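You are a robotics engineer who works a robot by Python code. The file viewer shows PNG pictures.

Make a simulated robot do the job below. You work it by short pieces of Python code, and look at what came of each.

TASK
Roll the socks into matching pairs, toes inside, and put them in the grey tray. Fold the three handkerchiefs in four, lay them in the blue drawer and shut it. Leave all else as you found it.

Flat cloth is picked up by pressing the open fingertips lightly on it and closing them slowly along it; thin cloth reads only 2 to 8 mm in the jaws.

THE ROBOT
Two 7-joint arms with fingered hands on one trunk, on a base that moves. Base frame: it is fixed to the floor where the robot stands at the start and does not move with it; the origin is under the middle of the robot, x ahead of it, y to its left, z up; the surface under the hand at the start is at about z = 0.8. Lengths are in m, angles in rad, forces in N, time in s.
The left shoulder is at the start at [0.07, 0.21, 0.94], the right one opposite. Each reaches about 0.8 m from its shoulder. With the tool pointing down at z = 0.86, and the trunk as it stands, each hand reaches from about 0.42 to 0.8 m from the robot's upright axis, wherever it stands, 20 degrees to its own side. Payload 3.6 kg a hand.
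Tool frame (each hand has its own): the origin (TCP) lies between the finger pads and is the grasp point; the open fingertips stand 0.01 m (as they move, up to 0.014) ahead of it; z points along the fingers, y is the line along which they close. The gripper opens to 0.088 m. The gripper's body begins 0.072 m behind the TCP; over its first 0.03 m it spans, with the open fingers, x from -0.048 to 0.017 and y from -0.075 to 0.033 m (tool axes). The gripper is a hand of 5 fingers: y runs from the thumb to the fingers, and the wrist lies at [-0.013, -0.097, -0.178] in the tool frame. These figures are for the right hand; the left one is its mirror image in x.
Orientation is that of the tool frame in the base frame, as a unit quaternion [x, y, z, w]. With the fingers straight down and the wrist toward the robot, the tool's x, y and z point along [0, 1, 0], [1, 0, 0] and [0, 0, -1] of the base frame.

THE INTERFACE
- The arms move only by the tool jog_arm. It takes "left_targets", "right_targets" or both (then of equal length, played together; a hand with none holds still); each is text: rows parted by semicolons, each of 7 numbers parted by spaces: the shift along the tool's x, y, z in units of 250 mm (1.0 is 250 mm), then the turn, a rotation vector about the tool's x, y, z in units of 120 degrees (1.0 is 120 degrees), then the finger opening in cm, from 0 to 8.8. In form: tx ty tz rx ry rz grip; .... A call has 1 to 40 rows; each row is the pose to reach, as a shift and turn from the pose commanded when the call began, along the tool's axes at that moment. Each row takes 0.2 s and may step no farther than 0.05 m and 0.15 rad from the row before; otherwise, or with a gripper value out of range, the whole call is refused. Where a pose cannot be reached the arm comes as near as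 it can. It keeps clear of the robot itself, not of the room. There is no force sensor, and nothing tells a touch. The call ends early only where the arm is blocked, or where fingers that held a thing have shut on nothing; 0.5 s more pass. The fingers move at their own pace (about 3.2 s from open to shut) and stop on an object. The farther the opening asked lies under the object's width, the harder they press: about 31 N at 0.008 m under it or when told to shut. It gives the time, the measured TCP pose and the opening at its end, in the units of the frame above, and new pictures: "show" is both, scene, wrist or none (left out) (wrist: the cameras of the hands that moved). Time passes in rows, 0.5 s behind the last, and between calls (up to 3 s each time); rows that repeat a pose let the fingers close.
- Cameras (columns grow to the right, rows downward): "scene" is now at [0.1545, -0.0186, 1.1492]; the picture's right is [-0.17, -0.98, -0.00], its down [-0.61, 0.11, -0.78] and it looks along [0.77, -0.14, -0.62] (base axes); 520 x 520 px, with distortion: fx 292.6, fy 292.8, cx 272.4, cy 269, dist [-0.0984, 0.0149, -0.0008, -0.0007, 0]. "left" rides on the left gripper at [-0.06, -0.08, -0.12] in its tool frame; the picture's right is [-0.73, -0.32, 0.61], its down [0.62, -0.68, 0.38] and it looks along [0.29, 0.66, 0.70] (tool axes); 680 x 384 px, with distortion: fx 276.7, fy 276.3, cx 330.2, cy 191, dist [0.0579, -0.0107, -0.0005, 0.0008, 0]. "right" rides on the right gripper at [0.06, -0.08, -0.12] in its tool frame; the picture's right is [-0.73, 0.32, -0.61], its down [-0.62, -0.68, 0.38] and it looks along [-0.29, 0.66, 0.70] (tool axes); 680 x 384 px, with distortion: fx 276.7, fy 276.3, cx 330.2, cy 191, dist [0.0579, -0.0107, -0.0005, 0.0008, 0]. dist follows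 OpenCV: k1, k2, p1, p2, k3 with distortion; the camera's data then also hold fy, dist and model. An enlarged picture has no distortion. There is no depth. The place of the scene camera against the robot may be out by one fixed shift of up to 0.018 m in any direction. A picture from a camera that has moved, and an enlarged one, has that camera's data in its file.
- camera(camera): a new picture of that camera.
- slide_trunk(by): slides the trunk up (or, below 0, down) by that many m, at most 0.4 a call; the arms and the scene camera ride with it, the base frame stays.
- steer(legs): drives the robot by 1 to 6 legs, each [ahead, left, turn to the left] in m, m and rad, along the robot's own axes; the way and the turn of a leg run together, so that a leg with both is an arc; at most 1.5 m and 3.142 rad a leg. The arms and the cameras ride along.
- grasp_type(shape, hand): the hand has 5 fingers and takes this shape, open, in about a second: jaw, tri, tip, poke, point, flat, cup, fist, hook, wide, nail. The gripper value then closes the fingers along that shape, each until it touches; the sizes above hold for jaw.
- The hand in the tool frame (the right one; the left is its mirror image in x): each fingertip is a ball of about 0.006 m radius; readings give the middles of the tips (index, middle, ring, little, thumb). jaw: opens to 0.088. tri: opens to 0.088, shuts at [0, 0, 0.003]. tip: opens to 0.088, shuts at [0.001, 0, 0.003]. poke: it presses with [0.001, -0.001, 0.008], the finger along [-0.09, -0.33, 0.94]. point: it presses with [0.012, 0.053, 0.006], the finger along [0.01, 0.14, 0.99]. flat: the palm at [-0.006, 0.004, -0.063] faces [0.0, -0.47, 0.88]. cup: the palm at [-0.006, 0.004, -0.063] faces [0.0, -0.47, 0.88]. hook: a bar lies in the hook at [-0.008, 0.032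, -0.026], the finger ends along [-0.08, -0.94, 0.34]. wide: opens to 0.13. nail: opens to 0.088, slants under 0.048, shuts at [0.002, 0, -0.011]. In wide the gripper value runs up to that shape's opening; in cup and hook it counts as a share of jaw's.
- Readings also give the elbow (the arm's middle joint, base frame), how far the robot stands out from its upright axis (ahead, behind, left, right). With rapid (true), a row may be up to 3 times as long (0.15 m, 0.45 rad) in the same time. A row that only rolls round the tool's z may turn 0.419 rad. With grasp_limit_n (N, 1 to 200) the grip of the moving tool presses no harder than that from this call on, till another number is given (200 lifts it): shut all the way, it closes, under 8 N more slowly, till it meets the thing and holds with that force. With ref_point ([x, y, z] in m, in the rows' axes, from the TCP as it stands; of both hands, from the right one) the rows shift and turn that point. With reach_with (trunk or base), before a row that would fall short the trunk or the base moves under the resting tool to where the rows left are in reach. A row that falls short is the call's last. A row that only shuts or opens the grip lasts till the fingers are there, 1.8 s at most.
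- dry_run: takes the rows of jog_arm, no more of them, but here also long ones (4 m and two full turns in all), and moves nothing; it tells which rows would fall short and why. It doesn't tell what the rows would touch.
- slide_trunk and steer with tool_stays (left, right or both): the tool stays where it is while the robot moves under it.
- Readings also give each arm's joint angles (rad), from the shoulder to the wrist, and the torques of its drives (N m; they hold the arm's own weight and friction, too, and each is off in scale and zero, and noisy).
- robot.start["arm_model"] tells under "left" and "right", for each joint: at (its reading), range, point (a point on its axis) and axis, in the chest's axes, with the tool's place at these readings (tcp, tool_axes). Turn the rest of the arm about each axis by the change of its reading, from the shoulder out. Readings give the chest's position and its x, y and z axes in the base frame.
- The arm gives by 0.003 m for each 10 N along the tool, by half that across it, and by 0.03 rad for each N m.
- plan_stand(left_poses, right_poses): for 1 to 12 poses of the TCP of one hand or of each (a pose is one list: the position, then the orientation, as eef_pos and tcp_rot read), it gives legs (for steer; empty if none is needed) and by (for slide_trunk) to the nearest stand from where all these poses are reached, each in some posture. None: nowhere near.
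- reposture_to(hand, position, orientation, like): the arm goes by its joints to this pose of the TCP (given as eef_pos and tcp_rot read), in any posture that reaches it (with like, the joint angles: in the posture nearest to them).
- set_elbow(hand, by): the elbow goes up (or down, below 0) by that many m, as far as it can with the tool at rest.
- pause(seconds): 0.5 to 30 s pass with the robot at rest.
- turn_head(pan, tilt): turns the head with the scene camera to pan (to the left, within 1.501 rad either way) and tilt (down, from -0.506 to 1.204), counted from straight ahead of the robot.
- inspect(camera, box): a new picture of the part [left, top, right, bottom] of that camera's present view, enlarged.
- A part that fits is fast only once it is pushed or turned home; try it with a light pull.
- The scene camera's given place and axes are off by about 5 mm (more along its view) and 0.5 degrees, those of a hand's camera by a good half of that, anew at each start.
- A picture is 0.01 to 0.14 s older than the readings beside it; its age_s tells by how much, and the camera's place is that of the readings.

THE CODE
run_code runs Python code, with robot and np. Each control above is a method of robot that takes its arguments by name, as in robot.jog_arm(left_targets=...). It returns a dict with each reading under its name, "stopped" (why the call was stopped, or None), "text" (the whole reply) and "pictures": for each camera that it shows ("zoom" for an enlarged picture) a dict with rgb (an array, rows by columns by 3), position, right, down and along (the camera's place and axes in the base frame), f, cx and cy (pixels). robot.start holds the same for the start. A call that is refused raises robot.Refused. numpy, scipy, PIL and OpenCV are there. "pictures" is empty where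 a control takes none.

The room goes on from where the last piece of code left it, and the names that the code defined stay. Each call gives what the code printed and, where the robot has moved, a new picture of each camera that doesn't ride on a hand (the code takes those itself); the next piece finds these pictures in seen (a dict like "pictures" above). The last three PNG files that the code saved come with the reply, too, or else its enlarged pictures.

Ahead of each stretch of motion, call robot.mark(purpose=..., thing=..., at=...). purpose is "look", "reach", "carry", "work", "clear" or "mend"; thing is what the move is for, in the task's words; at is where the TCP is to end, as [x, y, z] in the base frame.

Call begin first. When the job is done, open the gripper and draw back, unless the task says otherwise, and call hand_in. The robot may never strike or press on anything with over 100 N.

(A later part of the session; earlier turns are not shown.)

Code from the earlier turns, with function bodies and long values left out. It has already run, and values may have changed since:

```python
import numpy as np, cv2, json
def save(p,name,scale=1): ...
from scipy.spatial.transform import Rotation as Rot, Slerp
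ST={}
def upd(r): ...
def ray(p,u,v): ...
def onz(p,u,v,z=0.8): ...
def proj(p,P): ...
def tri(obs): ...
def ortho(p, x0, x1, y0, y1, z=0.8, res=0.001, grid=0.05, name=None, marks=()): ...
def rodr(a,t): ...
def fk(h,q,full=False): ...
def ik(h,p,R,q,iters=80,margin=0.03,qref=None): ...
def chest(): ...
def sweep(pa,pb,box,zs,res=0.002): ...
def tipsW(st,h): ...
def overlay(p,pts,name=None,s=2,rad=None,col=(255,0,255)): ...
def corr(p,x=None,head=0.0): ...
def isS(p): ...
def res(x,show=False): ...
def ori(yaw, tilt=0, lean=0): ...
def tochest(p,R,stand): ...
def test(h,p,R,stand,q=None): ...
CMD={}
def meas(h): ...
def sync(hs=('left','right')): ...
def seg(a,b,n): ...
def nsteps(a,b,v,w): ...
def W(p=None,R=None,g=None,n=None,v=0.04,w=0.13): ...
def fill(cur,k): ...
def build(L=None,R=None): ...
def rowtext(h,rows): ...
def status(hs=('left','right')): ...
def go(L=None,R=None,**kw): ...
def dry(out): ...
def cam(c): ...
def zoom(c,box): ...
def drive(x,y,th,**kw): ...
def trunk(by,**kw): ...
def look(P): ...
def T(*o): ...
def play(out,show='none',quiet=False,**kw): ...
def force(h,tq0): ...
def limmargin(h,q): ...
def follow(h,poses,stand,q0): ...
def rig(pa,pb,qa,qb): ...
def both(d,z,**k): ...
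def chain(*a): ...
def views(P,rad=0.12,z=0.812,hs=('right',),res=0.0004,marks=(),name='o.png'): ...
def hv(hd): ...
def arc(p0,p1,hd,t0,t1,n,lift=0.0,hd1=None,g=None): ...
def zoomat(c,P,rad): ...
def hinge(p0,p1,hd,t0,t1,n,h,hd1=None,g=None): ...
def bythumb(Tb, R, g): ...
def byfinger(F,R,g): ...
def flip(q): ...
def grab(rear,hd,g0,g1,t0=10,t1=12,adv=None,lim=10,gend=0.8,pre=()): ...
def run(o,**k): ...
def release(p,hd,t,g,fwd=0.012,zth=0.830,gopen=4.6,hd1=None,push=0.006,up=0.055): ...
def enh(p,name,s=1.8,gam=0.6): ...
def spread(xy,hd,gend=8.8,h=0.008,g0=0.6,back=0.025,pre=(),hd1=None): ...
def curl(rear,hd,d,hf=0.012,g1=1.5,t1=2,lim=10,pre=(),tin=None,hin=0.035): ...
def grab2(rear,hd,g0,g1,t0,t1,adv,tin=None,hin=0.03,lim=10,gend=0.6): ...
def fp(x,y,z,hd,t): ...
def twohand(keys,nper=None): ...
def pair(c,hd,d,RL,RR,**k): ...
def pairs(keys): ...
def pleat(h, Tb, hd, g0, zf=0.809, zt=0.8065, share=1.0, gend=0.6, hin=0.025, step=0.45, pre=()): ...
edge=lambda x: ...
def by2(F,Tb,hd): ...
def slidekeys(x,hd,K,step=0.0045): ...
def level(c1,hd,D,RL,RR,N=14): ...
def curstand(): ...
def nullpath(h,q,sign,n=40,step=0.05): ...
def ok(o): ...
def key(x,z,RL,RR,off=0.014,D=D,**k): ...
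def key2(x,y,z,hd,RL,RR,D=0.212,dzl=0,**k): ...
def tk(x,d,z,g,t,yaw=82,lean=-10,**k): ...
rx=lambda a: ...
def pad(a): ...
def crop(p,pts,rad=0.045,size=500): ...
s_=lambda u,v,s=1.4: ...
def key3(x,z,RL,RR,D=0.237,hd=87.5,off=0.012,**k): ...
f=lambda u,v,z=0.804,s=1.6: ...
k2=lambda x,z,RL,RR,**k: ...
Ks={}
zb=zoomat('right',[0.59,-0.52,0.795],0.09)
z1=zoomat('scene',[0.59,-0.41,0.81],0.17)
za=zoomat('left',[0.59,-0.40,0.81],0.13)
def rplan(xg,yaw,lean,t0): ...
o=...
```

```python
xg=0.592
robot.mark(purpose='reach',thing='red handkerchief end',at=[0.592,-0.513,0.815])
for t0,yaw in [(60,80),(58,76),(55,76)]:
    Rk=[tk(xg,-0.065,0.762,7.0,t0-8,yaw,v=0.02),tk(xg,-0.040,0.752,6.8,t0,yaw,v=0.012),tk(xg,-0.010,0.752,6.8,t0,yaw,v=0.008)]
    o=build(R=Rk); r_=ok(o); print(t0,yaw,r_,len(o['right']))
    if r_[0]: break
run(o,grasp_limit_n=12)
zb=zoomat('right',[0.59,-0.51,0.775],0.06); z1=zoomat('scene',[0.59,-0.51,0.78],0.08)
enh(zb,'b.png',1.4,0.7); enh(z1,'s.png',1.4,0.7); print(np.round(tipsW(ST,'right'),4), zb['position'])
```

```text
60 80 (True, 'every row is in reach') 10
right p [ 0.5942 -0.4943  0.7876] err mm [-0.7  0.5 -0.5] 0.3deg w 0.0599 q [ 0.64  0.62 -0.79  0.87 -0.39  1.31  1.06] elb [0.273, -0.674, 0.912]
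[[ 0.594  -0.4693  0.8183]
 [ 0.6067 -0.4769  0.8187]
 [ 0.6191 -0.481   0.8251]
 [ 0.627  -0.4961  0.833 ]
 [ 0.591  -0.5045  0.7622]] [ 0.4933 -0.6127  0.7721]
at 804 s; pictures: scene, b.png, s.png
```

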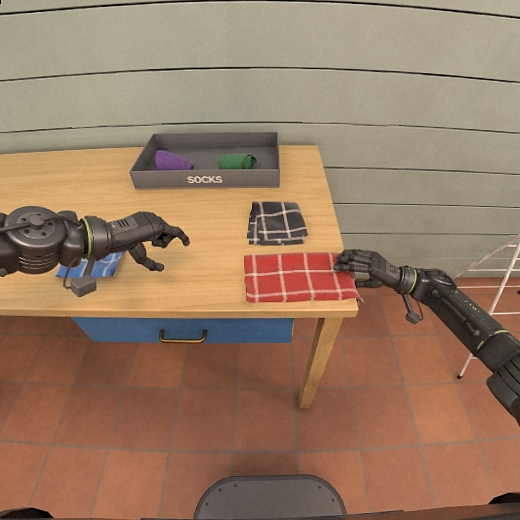

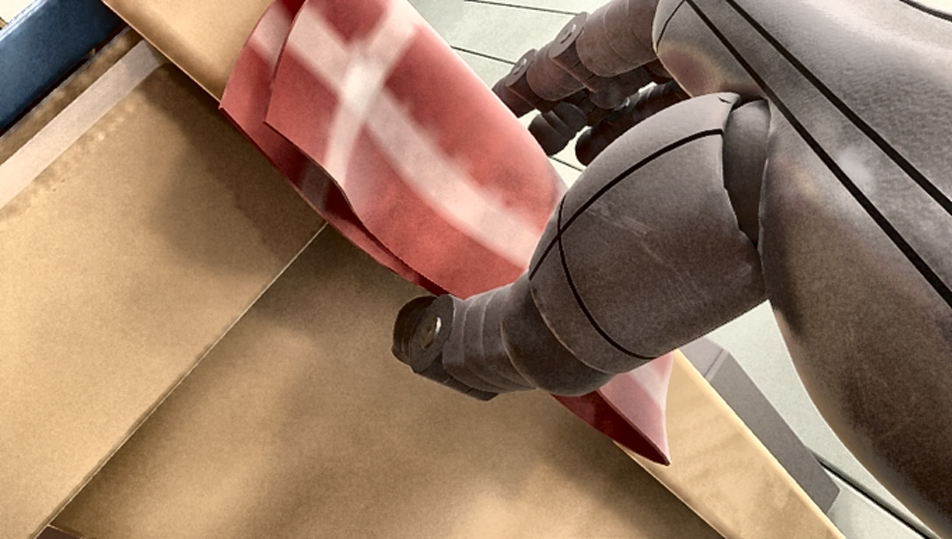

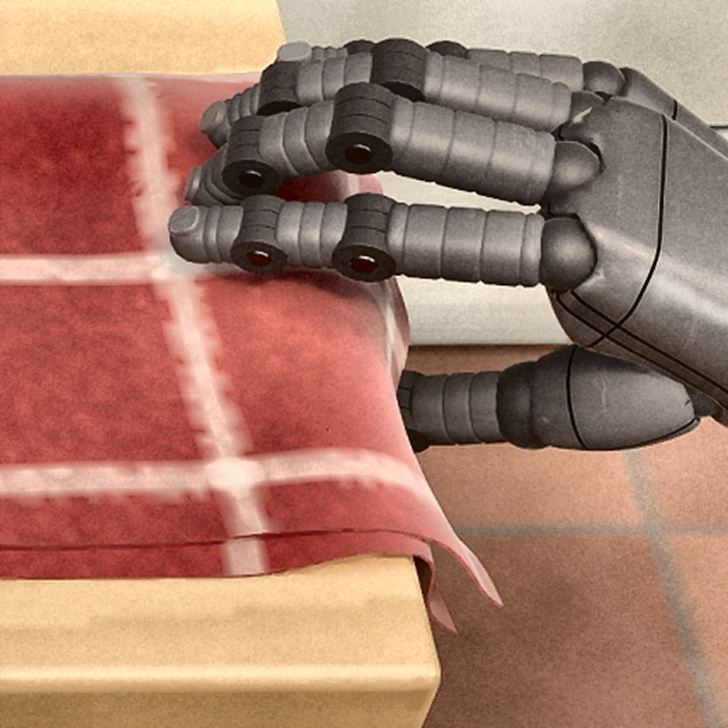

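```python
r=robot.camera(camera='right'); print({k:r[k] for k in r if 'right' in k and ('finger' in k or 'width' in k or 'torq' in k)})
print(ST['right_fingertips'],ST['right_gripper_width'])
overlay(zb,tipsW(ST,'right'),'a.png',s=1.4,rad=0.006)
```

```text
{}
[[0.0053, 0.0389, 0.0052], [-0.0091, 0.0365, 0.0029], [-0.0227, 0.0411, 0.0004], [-0.0356, 0.0412, -0.0133], [0.0021, -0.0273, 0.0031]] 0.0599
at 805 s; pictures: a.png
```

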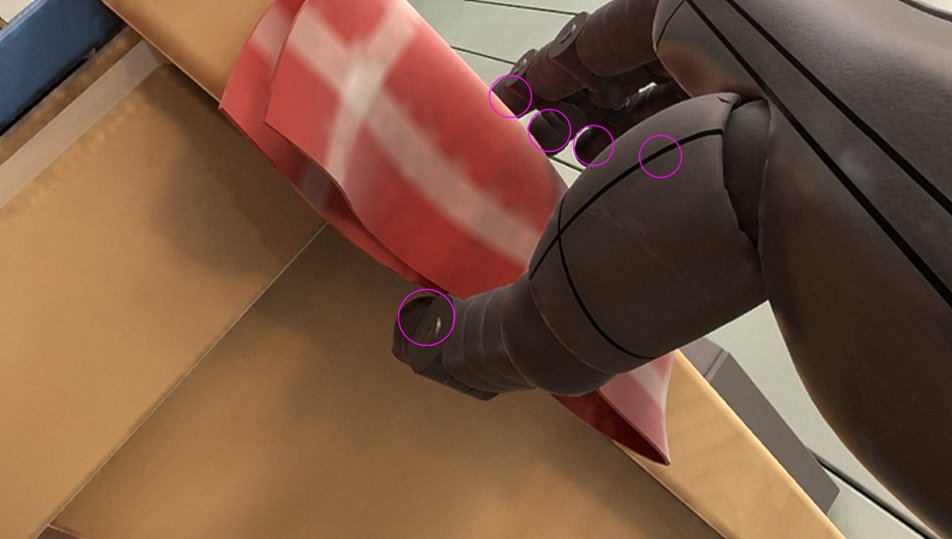

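```python
p0,R0,g0=CMD['right']
run(build(R=[W(p0+[0,-0.006,0.001],v=0.004),W(p0+[0,-0.011,0.006],v=0.004)]))
print(np.round(tipsW(ST,'right'),4),ST['right_fingertips'])
zb=zoomat('right',[0.59,-0.51,0.785],0.06); enh(zb,'b.png',1.4,0.7)
```

```text
right p [ 0.5943 -0.5055  0.794 ] err mm [-0.6  0.3 -0.1] 0.5deg w 0.0681 q [ 0.65  0.64 -0.79  0.86 -0.38  1.32  1.08] elb [0.272, -0.679, 0.916]
[[ 0.5939 -0.4815  0.8261]
 [ 0.6069 -0.4862  0.8278]
 [ 0.6192 -0.4921  0.8315]
 [ 0.6271 -0.5072  0.8394]
 [ 0.5922 -0.523   0.7566]] [[0.005, 0.0396, 0.0037], [-0.0089, 0.0398, 0.0031], [-0.0227, 0.0411, 0.0004], [-0.0356, 0.0412, -0.0133], [-0.0002, -0.0412, 0.0034]]
at 806 s; pictures: scene, b.png
```

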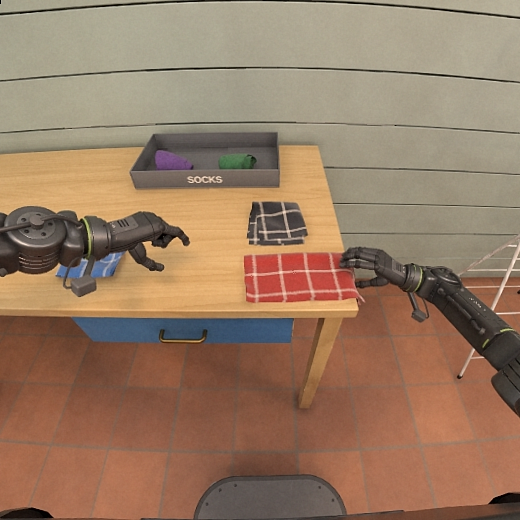

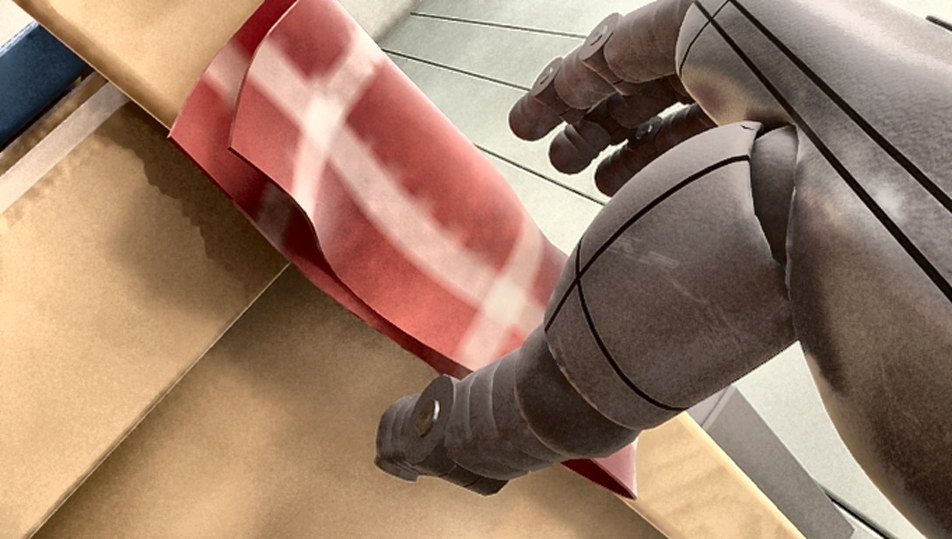

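```python
yaw=80
Rk=[tk(xg,-0.003,0.7565,6.8,60,yaw,v=0.006),tk(xg,-0.006,0.762,6.8,60,yaw,v=0.004),tk(xg,-0.010,0.768,6.8,60,yaw,v=0.004)]
for s in np.arange(1,15)/14:
    Rk.append(tk(xg,-0.010-0.006*min(1,2.5*s),0.768+0.041*s,6.8-6.3*s,60-15*s,yaw))
Rk.append(W(g=0.0,n=3))
o=build(R=Rk); print(ok(o),len(o['right']))
run(o,grasp_limit_n=12)
zb=zoomat('right',[0.59,-0.51,0.81],0.08); z1=zoomat('scene',[0.59,-0.49,0.81],0.11)
enh(zb,'b.png',1.4,0.7); enh(z1,'s.png',1.4,0.7); print(np.round(tipsW(ST,'right'),4))
```

```text
(True, 'every row is in reach') 25
right p [ 0.5921 -0.5141  0.8167] err mm [-0.4  0.  -0.1] 0.2deg w 0.0074 q [ 0.7   0.82 -0.88  1.18 -0.53  1.08  1.26] elb [0.256, -0.723, 0.9501]
[[ 0.5892 -0.5045  0.8203]
 [ 0.6023 -0.5089  0.8225]
 [ 0.6145 -0.5174  0.823 ]
 [ 0.6243 -0.5275  0.8328]
 [ 0.5898 -0.5166  0.8138]]
at 812 s; pictures: scene, b.png, s.png
```

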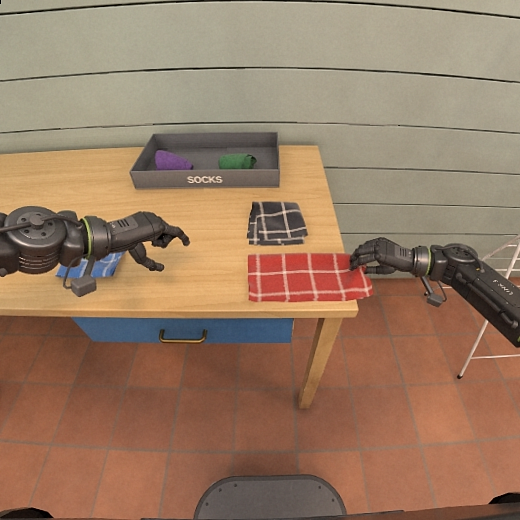

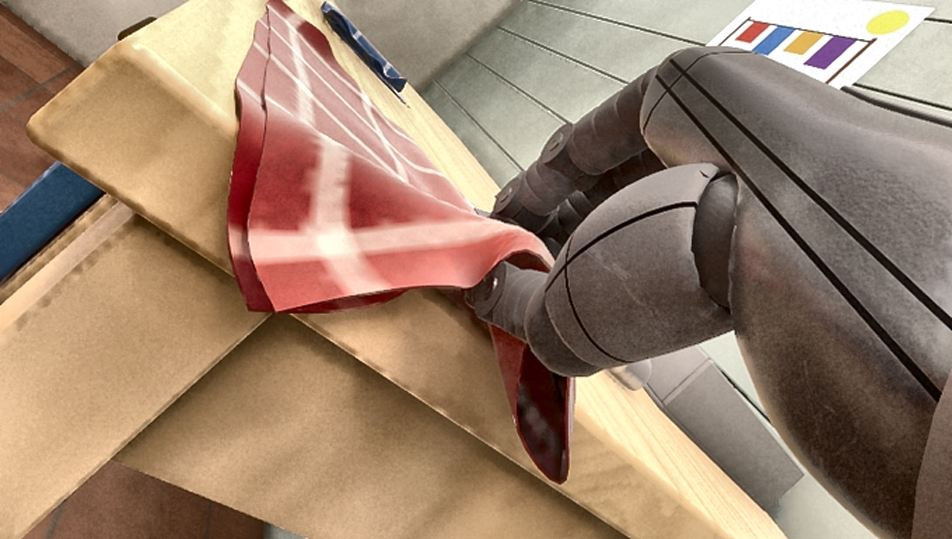

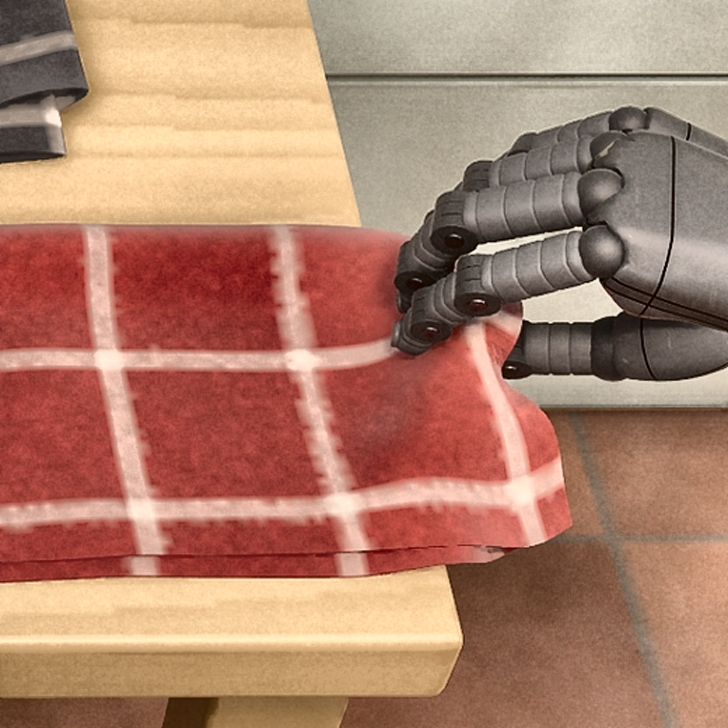

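```python
s3=onz(z1,*s_(110,358),0.806); print('s3',s3)
Rg=CMD['right'][1].copy()
rx=lambda a:Rot.from_rotvec(np.radians(a)*hv(-1.5)).as_matrix()@Rg
ys=s3[1]; L_=ys-CMD['right'][0][1]; print(L_)
k=L_/0.1075
robot.mark(purpose='work',thing='red handkerchief',at=[0.594,ys+0.88*L_,0.834])
P=[(-0.1015,0.848,-10),(-0.0765,0.880,-25),(-0.0326,0.895,-45),(0.0154,0.888,-62),(0.0534,0.868,-75),(0.0794,0.848,-82)]
o=build(R=[W([0.5925+0.026*(y*k+L_),ys+y*k,0.81+(z-0.81)*k],rx(a),v=0.013) for y,z,a in P]); print(ok(o),len(o['right']))
Lk=None
print(CMD['left'][0])
```

```text
s3 [ 0.6017 -0.4154  0.806 ]
0.0987584593547765
(True, 'every row is in reach') 21
[ 0.55 -0.15  0.93]
at 812 s; pictures: scene
```

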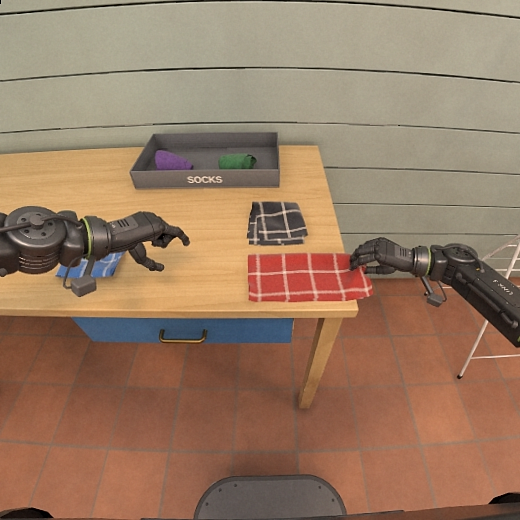

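```python
run(o)
zb=zoomat('right',[0.59,-0.36,0.82],0.10); z1=zoomat('scene',[0.59,-0.35,0.82],0.13); za=zoomat('left',[0.59,-0.35,0.82],0.10)
enh(zb,'b.png',1.4,0.7); enh(z1,'s.png',1.4,0.7); enh(za,'a.png',1.4,0.7); print(np.round(tipsW(ST,'right'),4))
```

```text
right p [ 0.5967 -0.3424  0.8445] err mm [-0.3  0.  -0.4] 0.1deg w 0.0074 q [ 1.59  0.23 -1.81  1.45 -1.81  1.24  2.76] elb [0.409, -0.562, 1.108]
[[ 0.5937 -0.3374  0.8355]
 [ 0.607  -0.3363  0.8399]
 [ 0.6193 -0.3372  0.8482]
 [ 0.6295 -0.3291  0.8592]
 [ 0.5944 -0.3456  0.8467]]
at 817 s; pictures: scene, b.png, s.png, a.png
```

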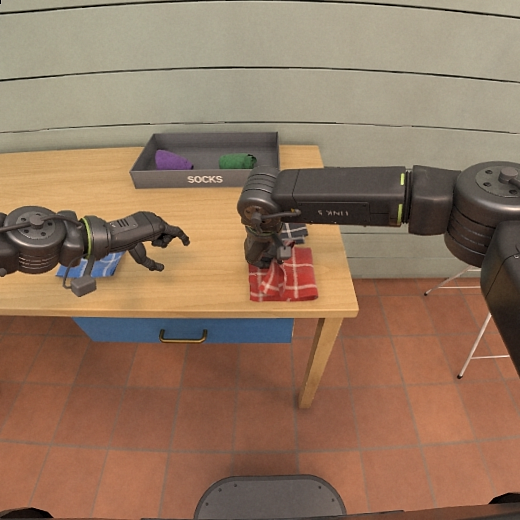

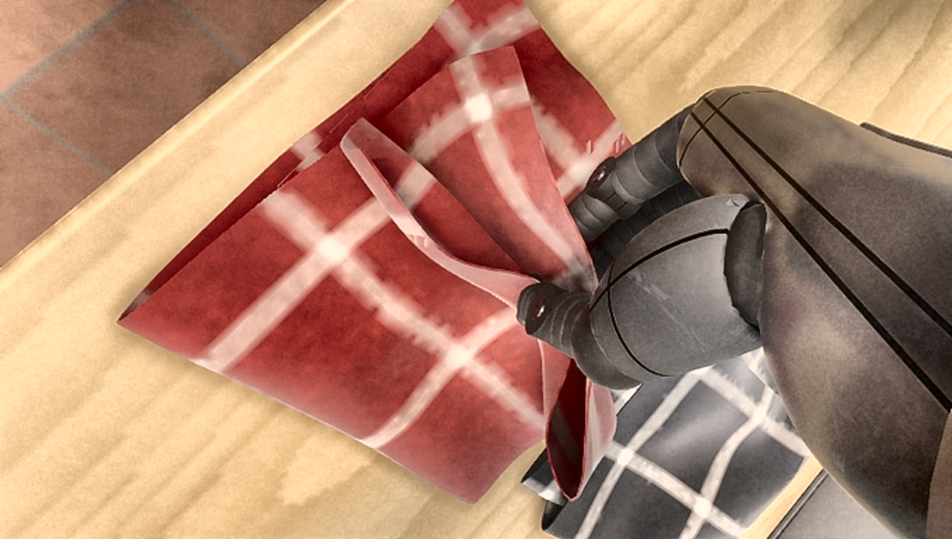

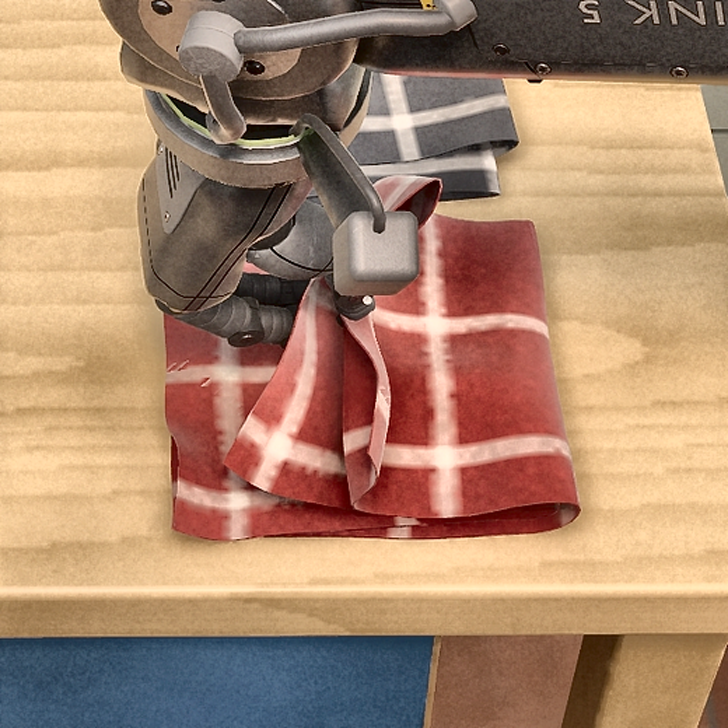

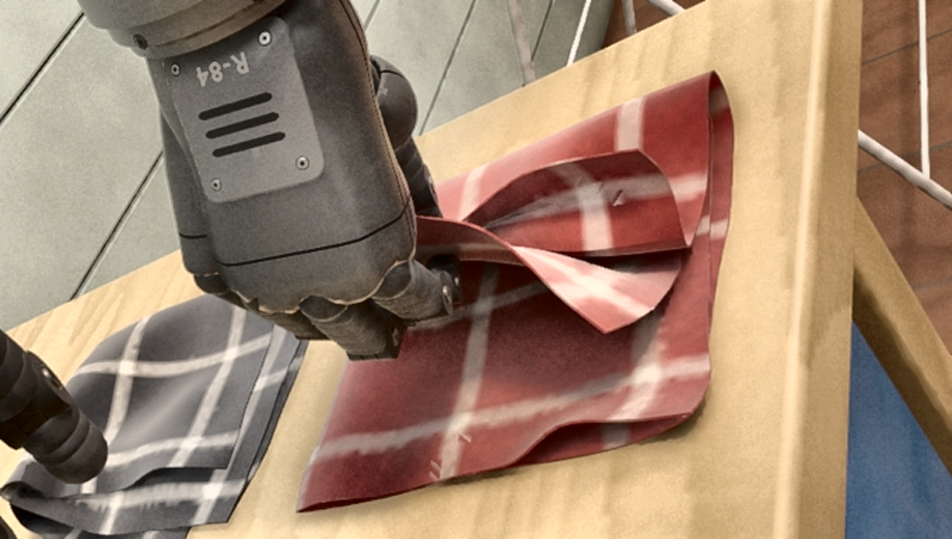

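```python
print('top s4 b2'); T((zb,458,358,1.4),(z1,436,326,1.4))
print('top s4 b1'); T((zb,330,248,1.4),(z1,445,459,1.4))
print('inner corner'); T((zb,514,46,1.4),(z1,224,463,1.4),(za,606,334,1.4))
print('outer corner'); T((zb,340,143,1.4),(z1,377,478,1.4),(za,641,151,1.4))
print('tube end'); T((zb,572,499,1.4),(z1,441,184,1.4))
print('spine near'); T((zb,118,321,1.4),(z1,579,510,1.4),(za,714,71,1.4))
print('spine far'); T((zb,475,503,1.4),(z1,533,222,1.4))
g=lambda u,v,z=0.805: np.round(onz(z1,*s_(u,v),z),4)
print('low corner',g(173,530),'s1 b5',g(235,500),'s2',g(400,527),'s1 b4',g(229,375))
```

```text
top s4 b2
[ 0.5826 -0.3727  0.8494] [0.5 0.5]
top s4 b1
[ 0.5437 -0.3732  0.8243] [0.9 0.9]
inner corner
[ 0.5426 -0.2966  0.8248] [1.2 2.8 1.8]
outer corner
[ 0.5249 -0.3473  0.8412] [2.3 1.2 2.3]
tube end
[ 0.618  -0.3774  0.8817] [1.2 1.2]
spine near
[ 0.5211 -0.4167  0.8184] [2.3 1.8 1.7]
spine far
[ 0.6468 -0.419   0.8317] [1.2 1.2]
low corner [ 0.5336 -0.2779  0.805 ] s1 b5 [ 0.5449 -0.2998  0.805 ] s2 [ 0.5295 -0.3562  0.805 ] s1 b4 [ 0.6024 -0.3002  0.805 ]
at 817 s; pictures: none, as the robot has not moved
```

```python
pe=np.array([0.597,-0.325,0.833]); Re=rx(-82)
run(build(R=[W(pe,Re,v=0.007)]))
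Tb=pe-Re[:,1]*0.008+Re[:,2]*0.002; print(Tb,tipsW(ST,'right')[[4,0]])
robot.mark(purpose='clear',thing='red handkerchief',at=[0.60,-0.30,0.83])
ks=[]
for s in np.arange(1,11)/10:
    g=0.7+4.8*s; span=g/100+0.0125; zt=Tb[2]+(0.829-Tb[2])*s; zf=0.8275
    t=np.degrees(np.arcsin((zf-zt)/span)); t=max(t,-37); R=rx(t-45)
    ks.append(W(bythumb(np.array([Tb[0],Tb[1],zt]),R,g),R,g,w=0.149))
o=build(R=ks); print(ok(o),len(o['right']))
run(o)
zb=zoomat('right',[0.59,-0.34,0.82],0.10); z1=zoomat('scene',[0.59,-0.35,0.82],0.13); za=zoomat('left',[0.59,-0.35,0.82],0.10)
enh(zb,'b.png',1.4,0.7); enh(z1,'s.png',1.4,0.7); enh(za,'a.png',1.4,0.7); print(np.round(tipsW(ST,'right'),4))
```

```text
right p [ 0.5963 -0.3251  0.8331] err mm [-0.7 -0.1  0.1] 0.1deg w 0.0074 q [ 1.56  0.18 -1.82  1.4  -1.82  1.23  2.78] elb [0.412, -0.545, 1.1]
[ 0.5965 -0.3326  0.8362] [[ 0.594  -0.3283  0.8353]
 [ 0.5933 -0.3201  0.8241]]
(True, 'every row is in reach') 12
right p [ 0.6    -0.2991  0.8307] err mm [-0.4 -0.3  0.3] 0.3deg w 0.0533 q [ 1.37  0.45 -1.6   1.55 -1.74  0.77  2.67] elb [0.384, -0.626, 1.05]
[[ 0.6006 -0.266   0.8265]
 [ 0.6145 -0.2666  0.83  ]
 [ 0.6264 -0.2681  0.8367]
 [ 0.636  -0.2684  0.8499]
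 [ 0.5959 -0.3328  0.8296]]
at 822 s; pictures: scene, b.png, s.png, a.png
```

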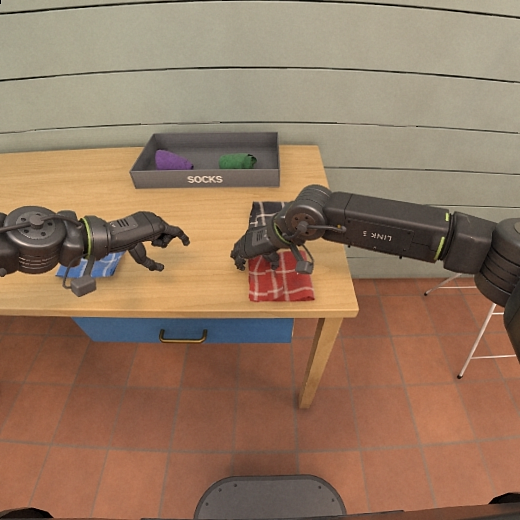

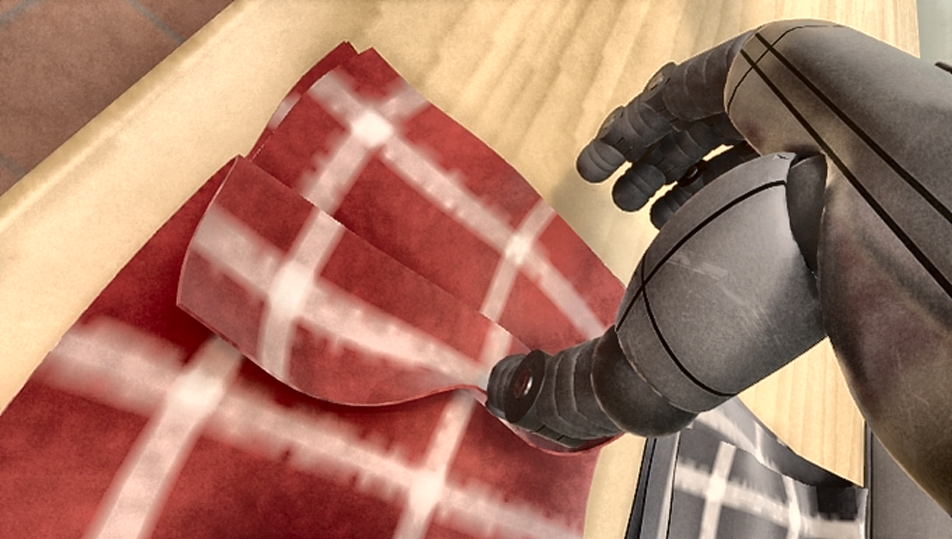

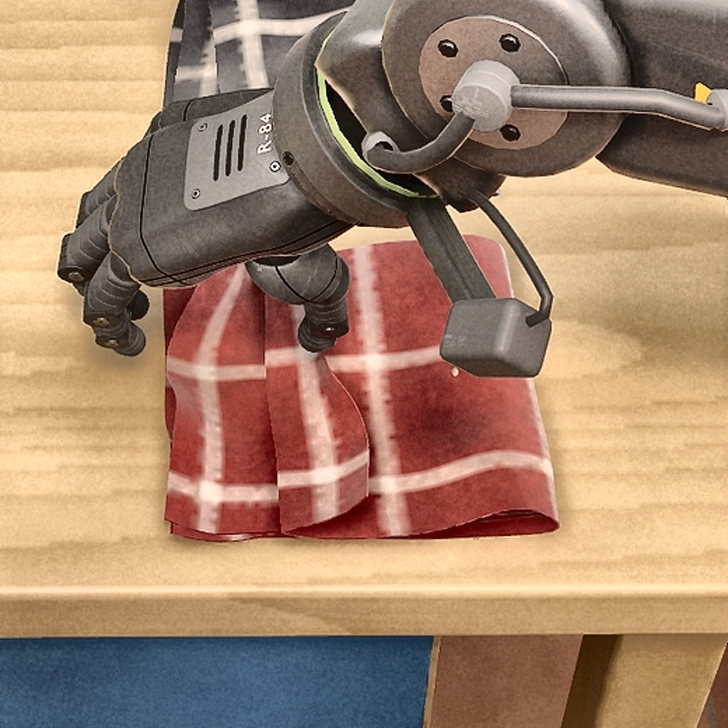

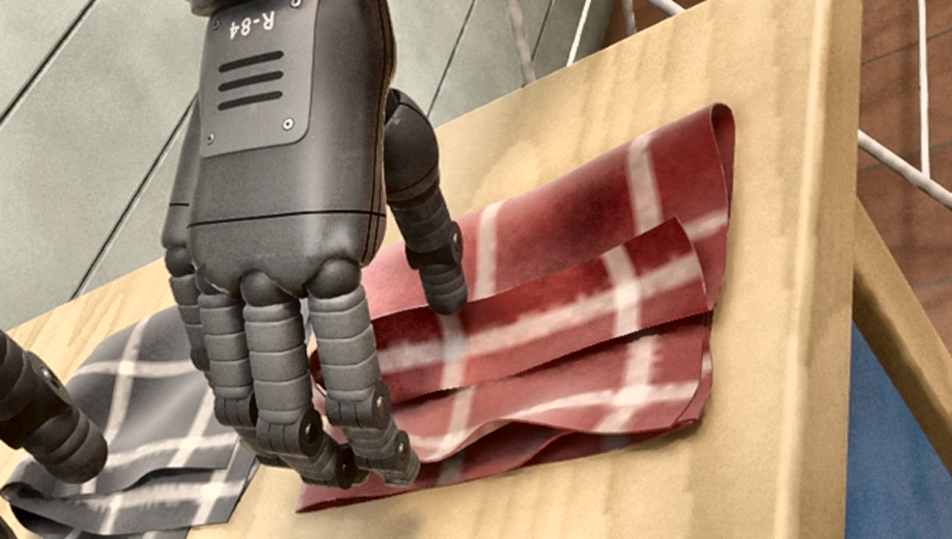

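```python
p0,R0,g0=CMD['right']
o=build(R=[W(p0+[0,0.002,0.018],v=0.006),W(p0+[-0.005,0.0,0.045],ori(80,8,-14),v=0.01)]); print(ok(o))
run(o)
zb=zoomat('right',[0.59,-0.34,0.82],0.10); z1=zoomat('scene',[0.59,-0.35,0.82],0.13); za=zoomat('left',[0.59,-0.35,0.82],0.10)
enh(zb,'b.png',1.4,0.7); enh(z1,'s.png',1.4,0.7); enh(za,'a.png',1.4,0.7); print(np.round(tipsW(ST,'right'),4))
```

```text
(True, 'every row is in reach')
right p [ 0.595  -0.2994  0.8754] err mm [-0.4 -0.6  0. ] 0.3deg w 0.054 q [ 1.38  0.55 -1.54  1.65 -1.66  0.69  2.7 ] elb [0.372, -0.653, 1.058]
[[ 0.597  -0.2661  0.8767]
 [ 0.6109 -0.2679  0.8799]
 [ 0.6227 -0.2709  0.8862]
 [ 0.6328 -0.2726  0.8985]
 [ 0.5895 -0.3322  0.8688]]
at 824 s; pictures: scene, b.png, s.png, a.png
```

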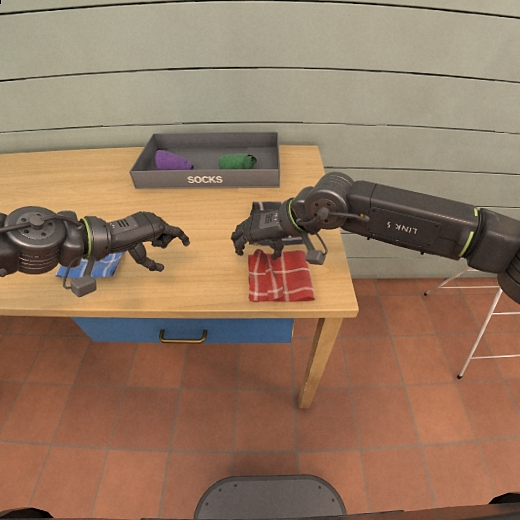

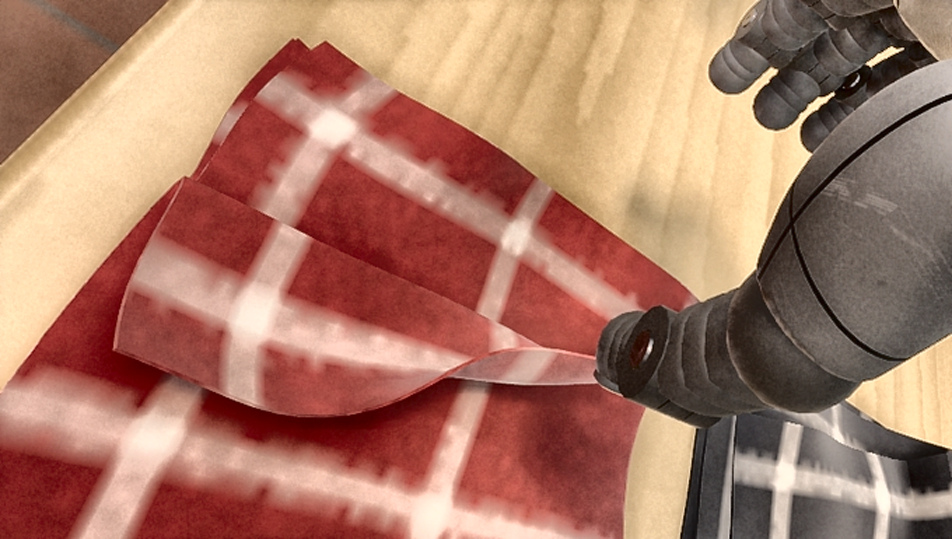

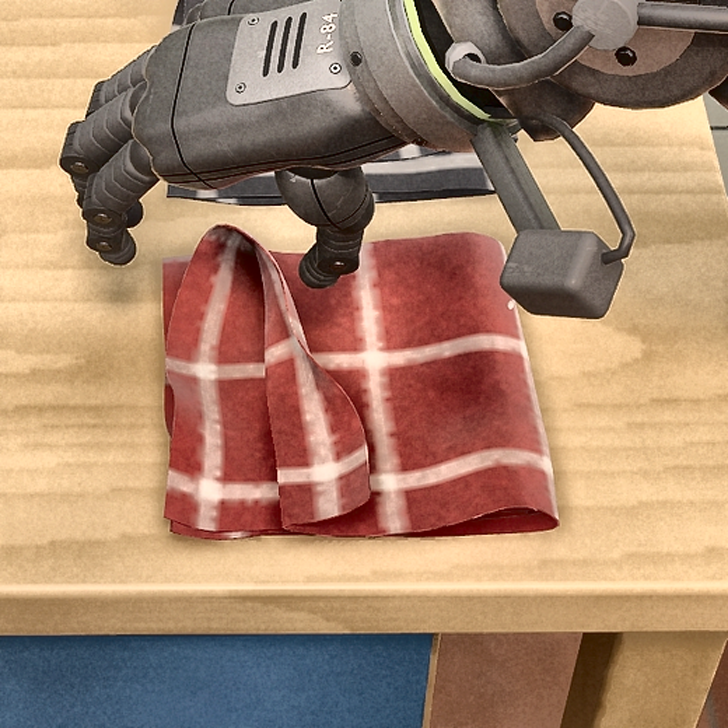

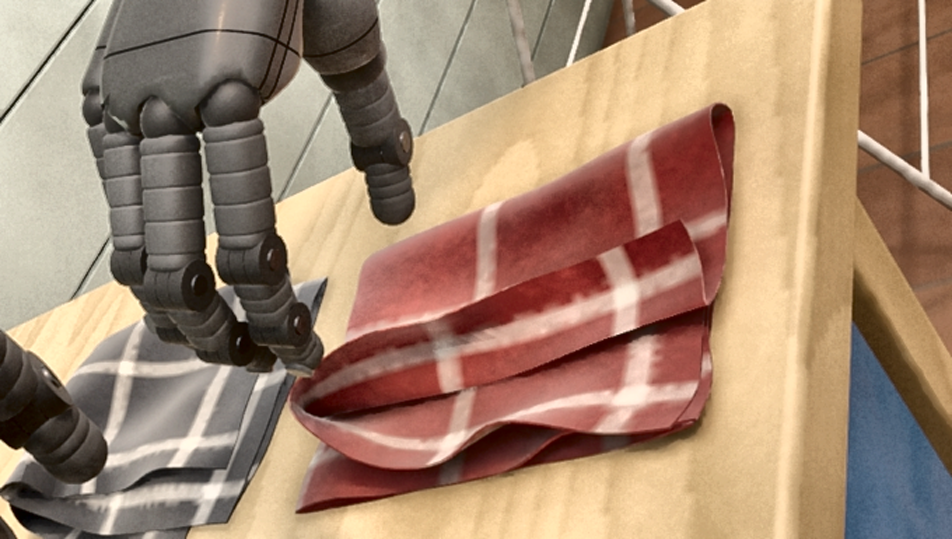

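```python
print('corner'); T((zb,113,349,1.4),(z1,370,499,1.4),(za,682,221,1.4))
print('edge b1'); T((zb,243,402,1.4),(z1,366,463,1.4),(za,612,253,1.4))
print('edge b2'); T((zb,505,349,1.4),(z1,299,340,1.4),(za,437,323,1.4))
print('foldline b1'); T((zb,290,230,1.4),(z1,279,478,1.4),(za,628,332,1.4))
print('foldline b2'); T((zb,497,325,1.4),(z1,266,357,1.4),(za,450,390,1.4))
print('s4 b1'); T((zb,152,435,1.4),(z1,388,484,1.4))
print('s4 b2'); T((zb,432,518,1.4),(z1,372,358,1.4))
print('tube end'); T((z1,225,225,1.4),(za,293,398,1.4))
```

```text
corner
[ 0.5297 -0.3477  0.815 ] [3.1 3.9 1.4]
edge b1
[ 0.552  -0.3489  0.8099] [2.1 2.5 0.6]
edge b2
[ 0.5995 -0.3271  0.8214] [4.6 2.4 2.2]
foldline b1
[ 0.5477 -0.3172  0.8054] [2.7 3.9 1.5]
foldline b2
[ 0.6072 -0.3159  0.8022] [3.6 3.7 0.1]
s4 b1
[ 0.5426 -0.3562  0.8088] [3. 3.]
s4 b2
[ 0.6105 -0.3572  0.7953] [3.6 3.6]
tube end
[ 0.651  -0.3022  0.8314] [2. 2.]
at 824 s; pictures: none, as the robot has not moved
```

```python
Rb=ori(80,22,-12); gb=5.5
tb=lambda x,y,z,**k:W(bythumb(np.array([x,y,z]),Rb,gb),Rb,**k)
robot.mark(purpose='mend',thing='red handkerchief edge',at=[0.55,-0.26,0.83])
Rk=[tb(0.603,-0.350,0.845,v=0.012),tb(0.604,-0.347,0.8175,v=0.008),tb(0.603,-0.318,0.8175,v=0.006),tb(0.596,-0.306,0.818,v=0.006)]
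Lk=[W([0.50,-0.10,0.93],ori(-35,30,0),v=0.02),W([0.47,-0.09,0.90],ori(-20,35,0),v=0.02)]
o=build(R=Rk,L=Lk); print(ok(o),len(o['right']))
run(o)
zb=zoomat('right',[0.58,-0.32,0.82],0.09); z1=zoomat('scene',[0.59,-0.35,0.82],0.13); za=zoomat('left',[0.59,-0.35,0.82],0.10)
enh(zb,'b.png',1.4,0.7); enh(z1,'s.png',1.4,0.7); print(np.round(tipsW(ST,'right'),4))
```

```text
(False, 'left hand would fall short: row 7, 8, 9, 10, 11, 12, 13, 14, 15, 16 (row 7: joint 4, 7 at its end (1 is at the shoulder); short by 0.008 m and 0.052 rad; the last pose is') 16
left hand would fall short: row 7, 8, 9, 10, 11, 12, 13, 14, 15, 16 (row 7: joint 4, 7 at its end (1 is at the shoulder); short by 0.008 m and 0.052 rad; the last pose is in reach with the trunk moved by 0.05 m; with reach_with the robot looks for a place from which the rows are in reach)
left fingertips at the last pose, as now bent (base frame): [[0.494, -0.099, 0.915], [0.448, -0.075, 0.93], [0.447, -0.06, 0.934], [0.447, -0.05, 0.939], [0.446, -0.081, 0.88]]
right fingertips at the last pose, as now bent (base frame): [[0.601, -0.244, 0.842], [0.616, -0.246, 0.845], [0.627, -0.251, 0.85], [0.637, -0.255, 0.862], [0.595, -0.306, 0.818]]
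Traceback (most recent call last):
  File "code252", line 8, in <module>
    run(o)
    ~~~^^^
  File "code39", line 3, in run
    if 'every row' not in r['text']: print(r['text']); raise RuntimeError('reach')
                                                       ^^^^^^^^^^^^^^^^^^^^^^^^^^^
RuntimeError: reach
at 824 s; pictures: scene
```

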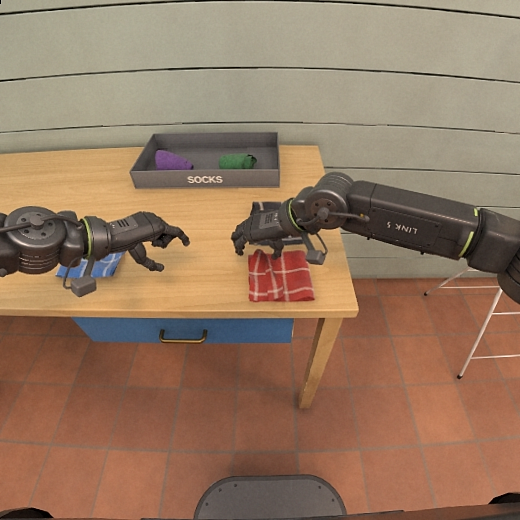

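```python
Lk=[W([0.54,-0.09,0.93],v=0.02)]
o=build(R=Rk,L=Lk); print(ok(o),len(o['right']))
run(o)
zb=zoomat('right',[0.58,-0.32,0.82],0.09); z1=zoomat('scene',[0.59,-0.35,0.82],0.13); za=zoomat('left',[0.59,-0.35,0.82],0.10)
enh(zb,'b.png',1.4,0.7); enh(z1,'s.png',1.4,0.7); enh(za,'a.png',1.4,0.7); print(np.round(tipsW(ST,'right'),4))
```

```text
(True, 'every row is in reach') 16
left p [ 0.5397 -0.0896  0.9304] err mm [-0.3  0.4  0.4] 0.3deg w 0.0488 q [ 2.23  1.34 -2.51  2.05 -0.66  0.29  2.12] elb [0.223, 0.204, 1.146]
right p [ 0.6005 -0.2763  0.8323] err mm [-0.4 -0.7 -0.3] 0.3deg w 0.054 q [ 1.16  0.52 -1.45  1.53 -1.45  0.48  2.37] elb [0.358, -0.646, 1.001]
[[ 0.602  -0.2442  0.8415]
 [ 0.6159 -0.2466  0.8443]
 [ 0.6278 -0.2509  0.8498]
 [ 0.6378 -0.2553  0.8614]
 [ 0.5955 -0.3067  0.8181]]
at 828 s; pictures: scene, b.png, s.png, a.png
```

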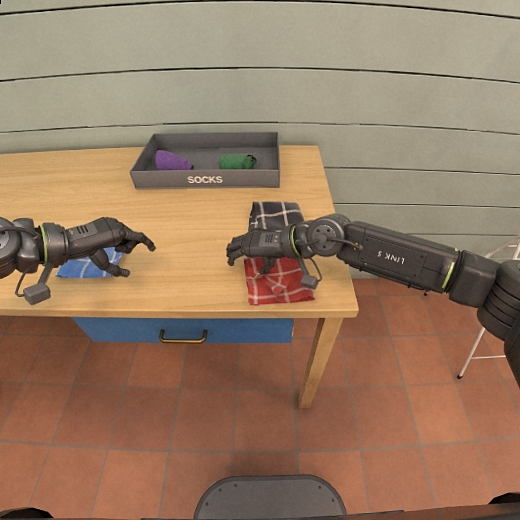

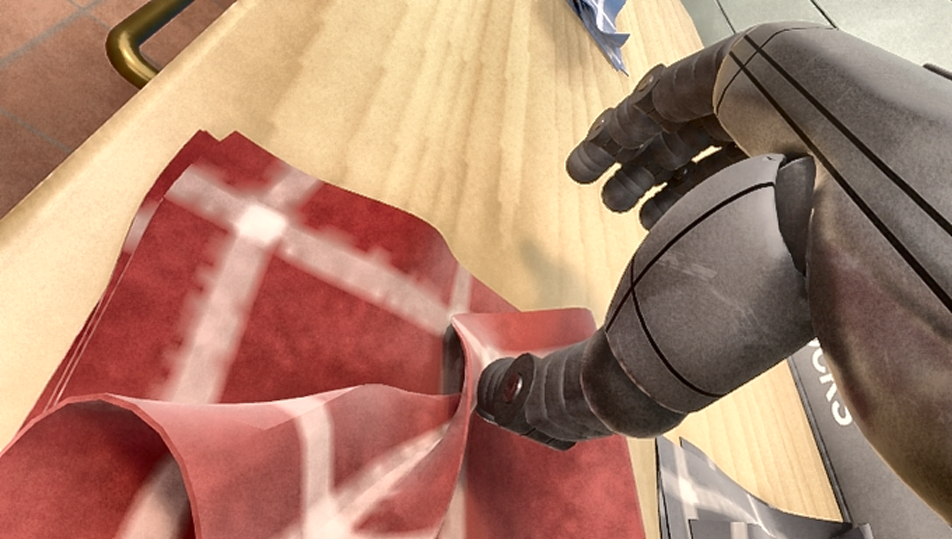

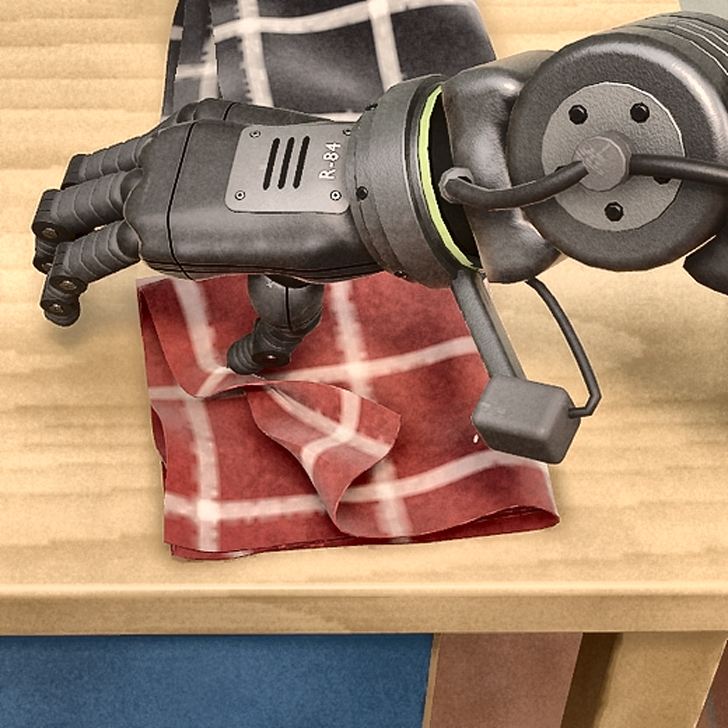

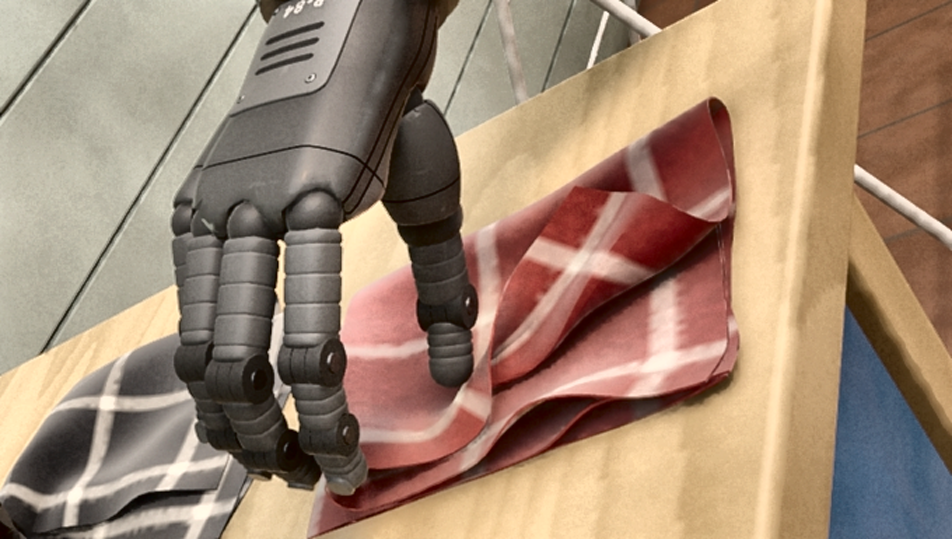

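```python
print('corner'); T((z1,401,416,1.4),(za,574,186,1.4))
print('side edge b1'); T((z1,350,395,1.4),(za,536,246,1.4))
print('hem s5'); T((z1,384,452,1.4),(za,625,192,1.4))
print('cross'); T((z1,343,432,1.4),(za,582,266,1.4))
print('fold near end'); T((z1,336,525,1.4),(za,722,220,1.4))
print('fold far end'); T((z1,243,392,1.4),(za,497,385,1.4),(zb,447,393,1.4))
print('fold b1'); T((z1,305,466,1.4),(zb,310,400,1.4))
print('low corner',np.round(onz(z1,*s_(172,555),0.804),4))
```

```text
corner
[ 0.5551 -0.3583  0.8307] [1.5 1.5]
side edge b1
[ 0.5686 -0.342   0.8262] [2.1 2.1]
hem s5
[ 0.5423 -0.3513  0.8257] [2.7 2.7]
cross
[ 0.5601 -0.339   0.8151] [2.9 2.9]
fold near end
[ 0.5196 -0.3329  0.8153] [3.4 3.4]
fold far end
[ 0.5891 -0.307   0.8044] [3.8 2.4 1.8]
fold b1
[ 0.5519 -0.3252  0.8109] [0.6 0.6]
low corner [ 0.523  -0.2774  0.804 ]
at 828 s; pictures: none, as the robot has not moved
```

```python
Rk=[tb(0.598,-0.318,0.832,v=0.008),tb(0.585,-0.360,0.842,v=0.012),tb(0.567,-0.376,0.836,v=0.010),tb(0.561,-0.371,0.8215,v=0.007),tb(0.553,-0.335,0.820,v=0.006),tb(0.543,-0.300,0.8195,v=0.006),tb(0.538,-0.283,0.822,v=0.006),tb(0.536,-0.275,0.84,v=0.008),tb(0.54,-0.29,0.885,v=0.015)]
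o=build(R=Rk); print(ok(o),len(o['right']))
run(o)
zb=zoomat('right',[0.58,-0.32,0.82],0.09); z1=zoomat('scene',[0.59,-0.35,0.82],0.13); za=zoomat('left',[0.59,-0.35,0.82],0.10)
enh(zb,'b.png',1.4,0.7); enh(z1,'s.png',1.4,0.7); enh(za,'a.png',1.4,0.7)
```

```text
(True, 'every row is in reach') 37
right p [ 0.5441 -0.2596  0.8994] err mm [-0.8  0.  -0.2] 0.2deg w 0.054 q [ 1.2   0.6  -1.38  1.86 -1.82  0.58  2.86] elb [0.352, -0.668, 1.019]
at 836 s; pictures: scene, b.png, s.png, a.png
```

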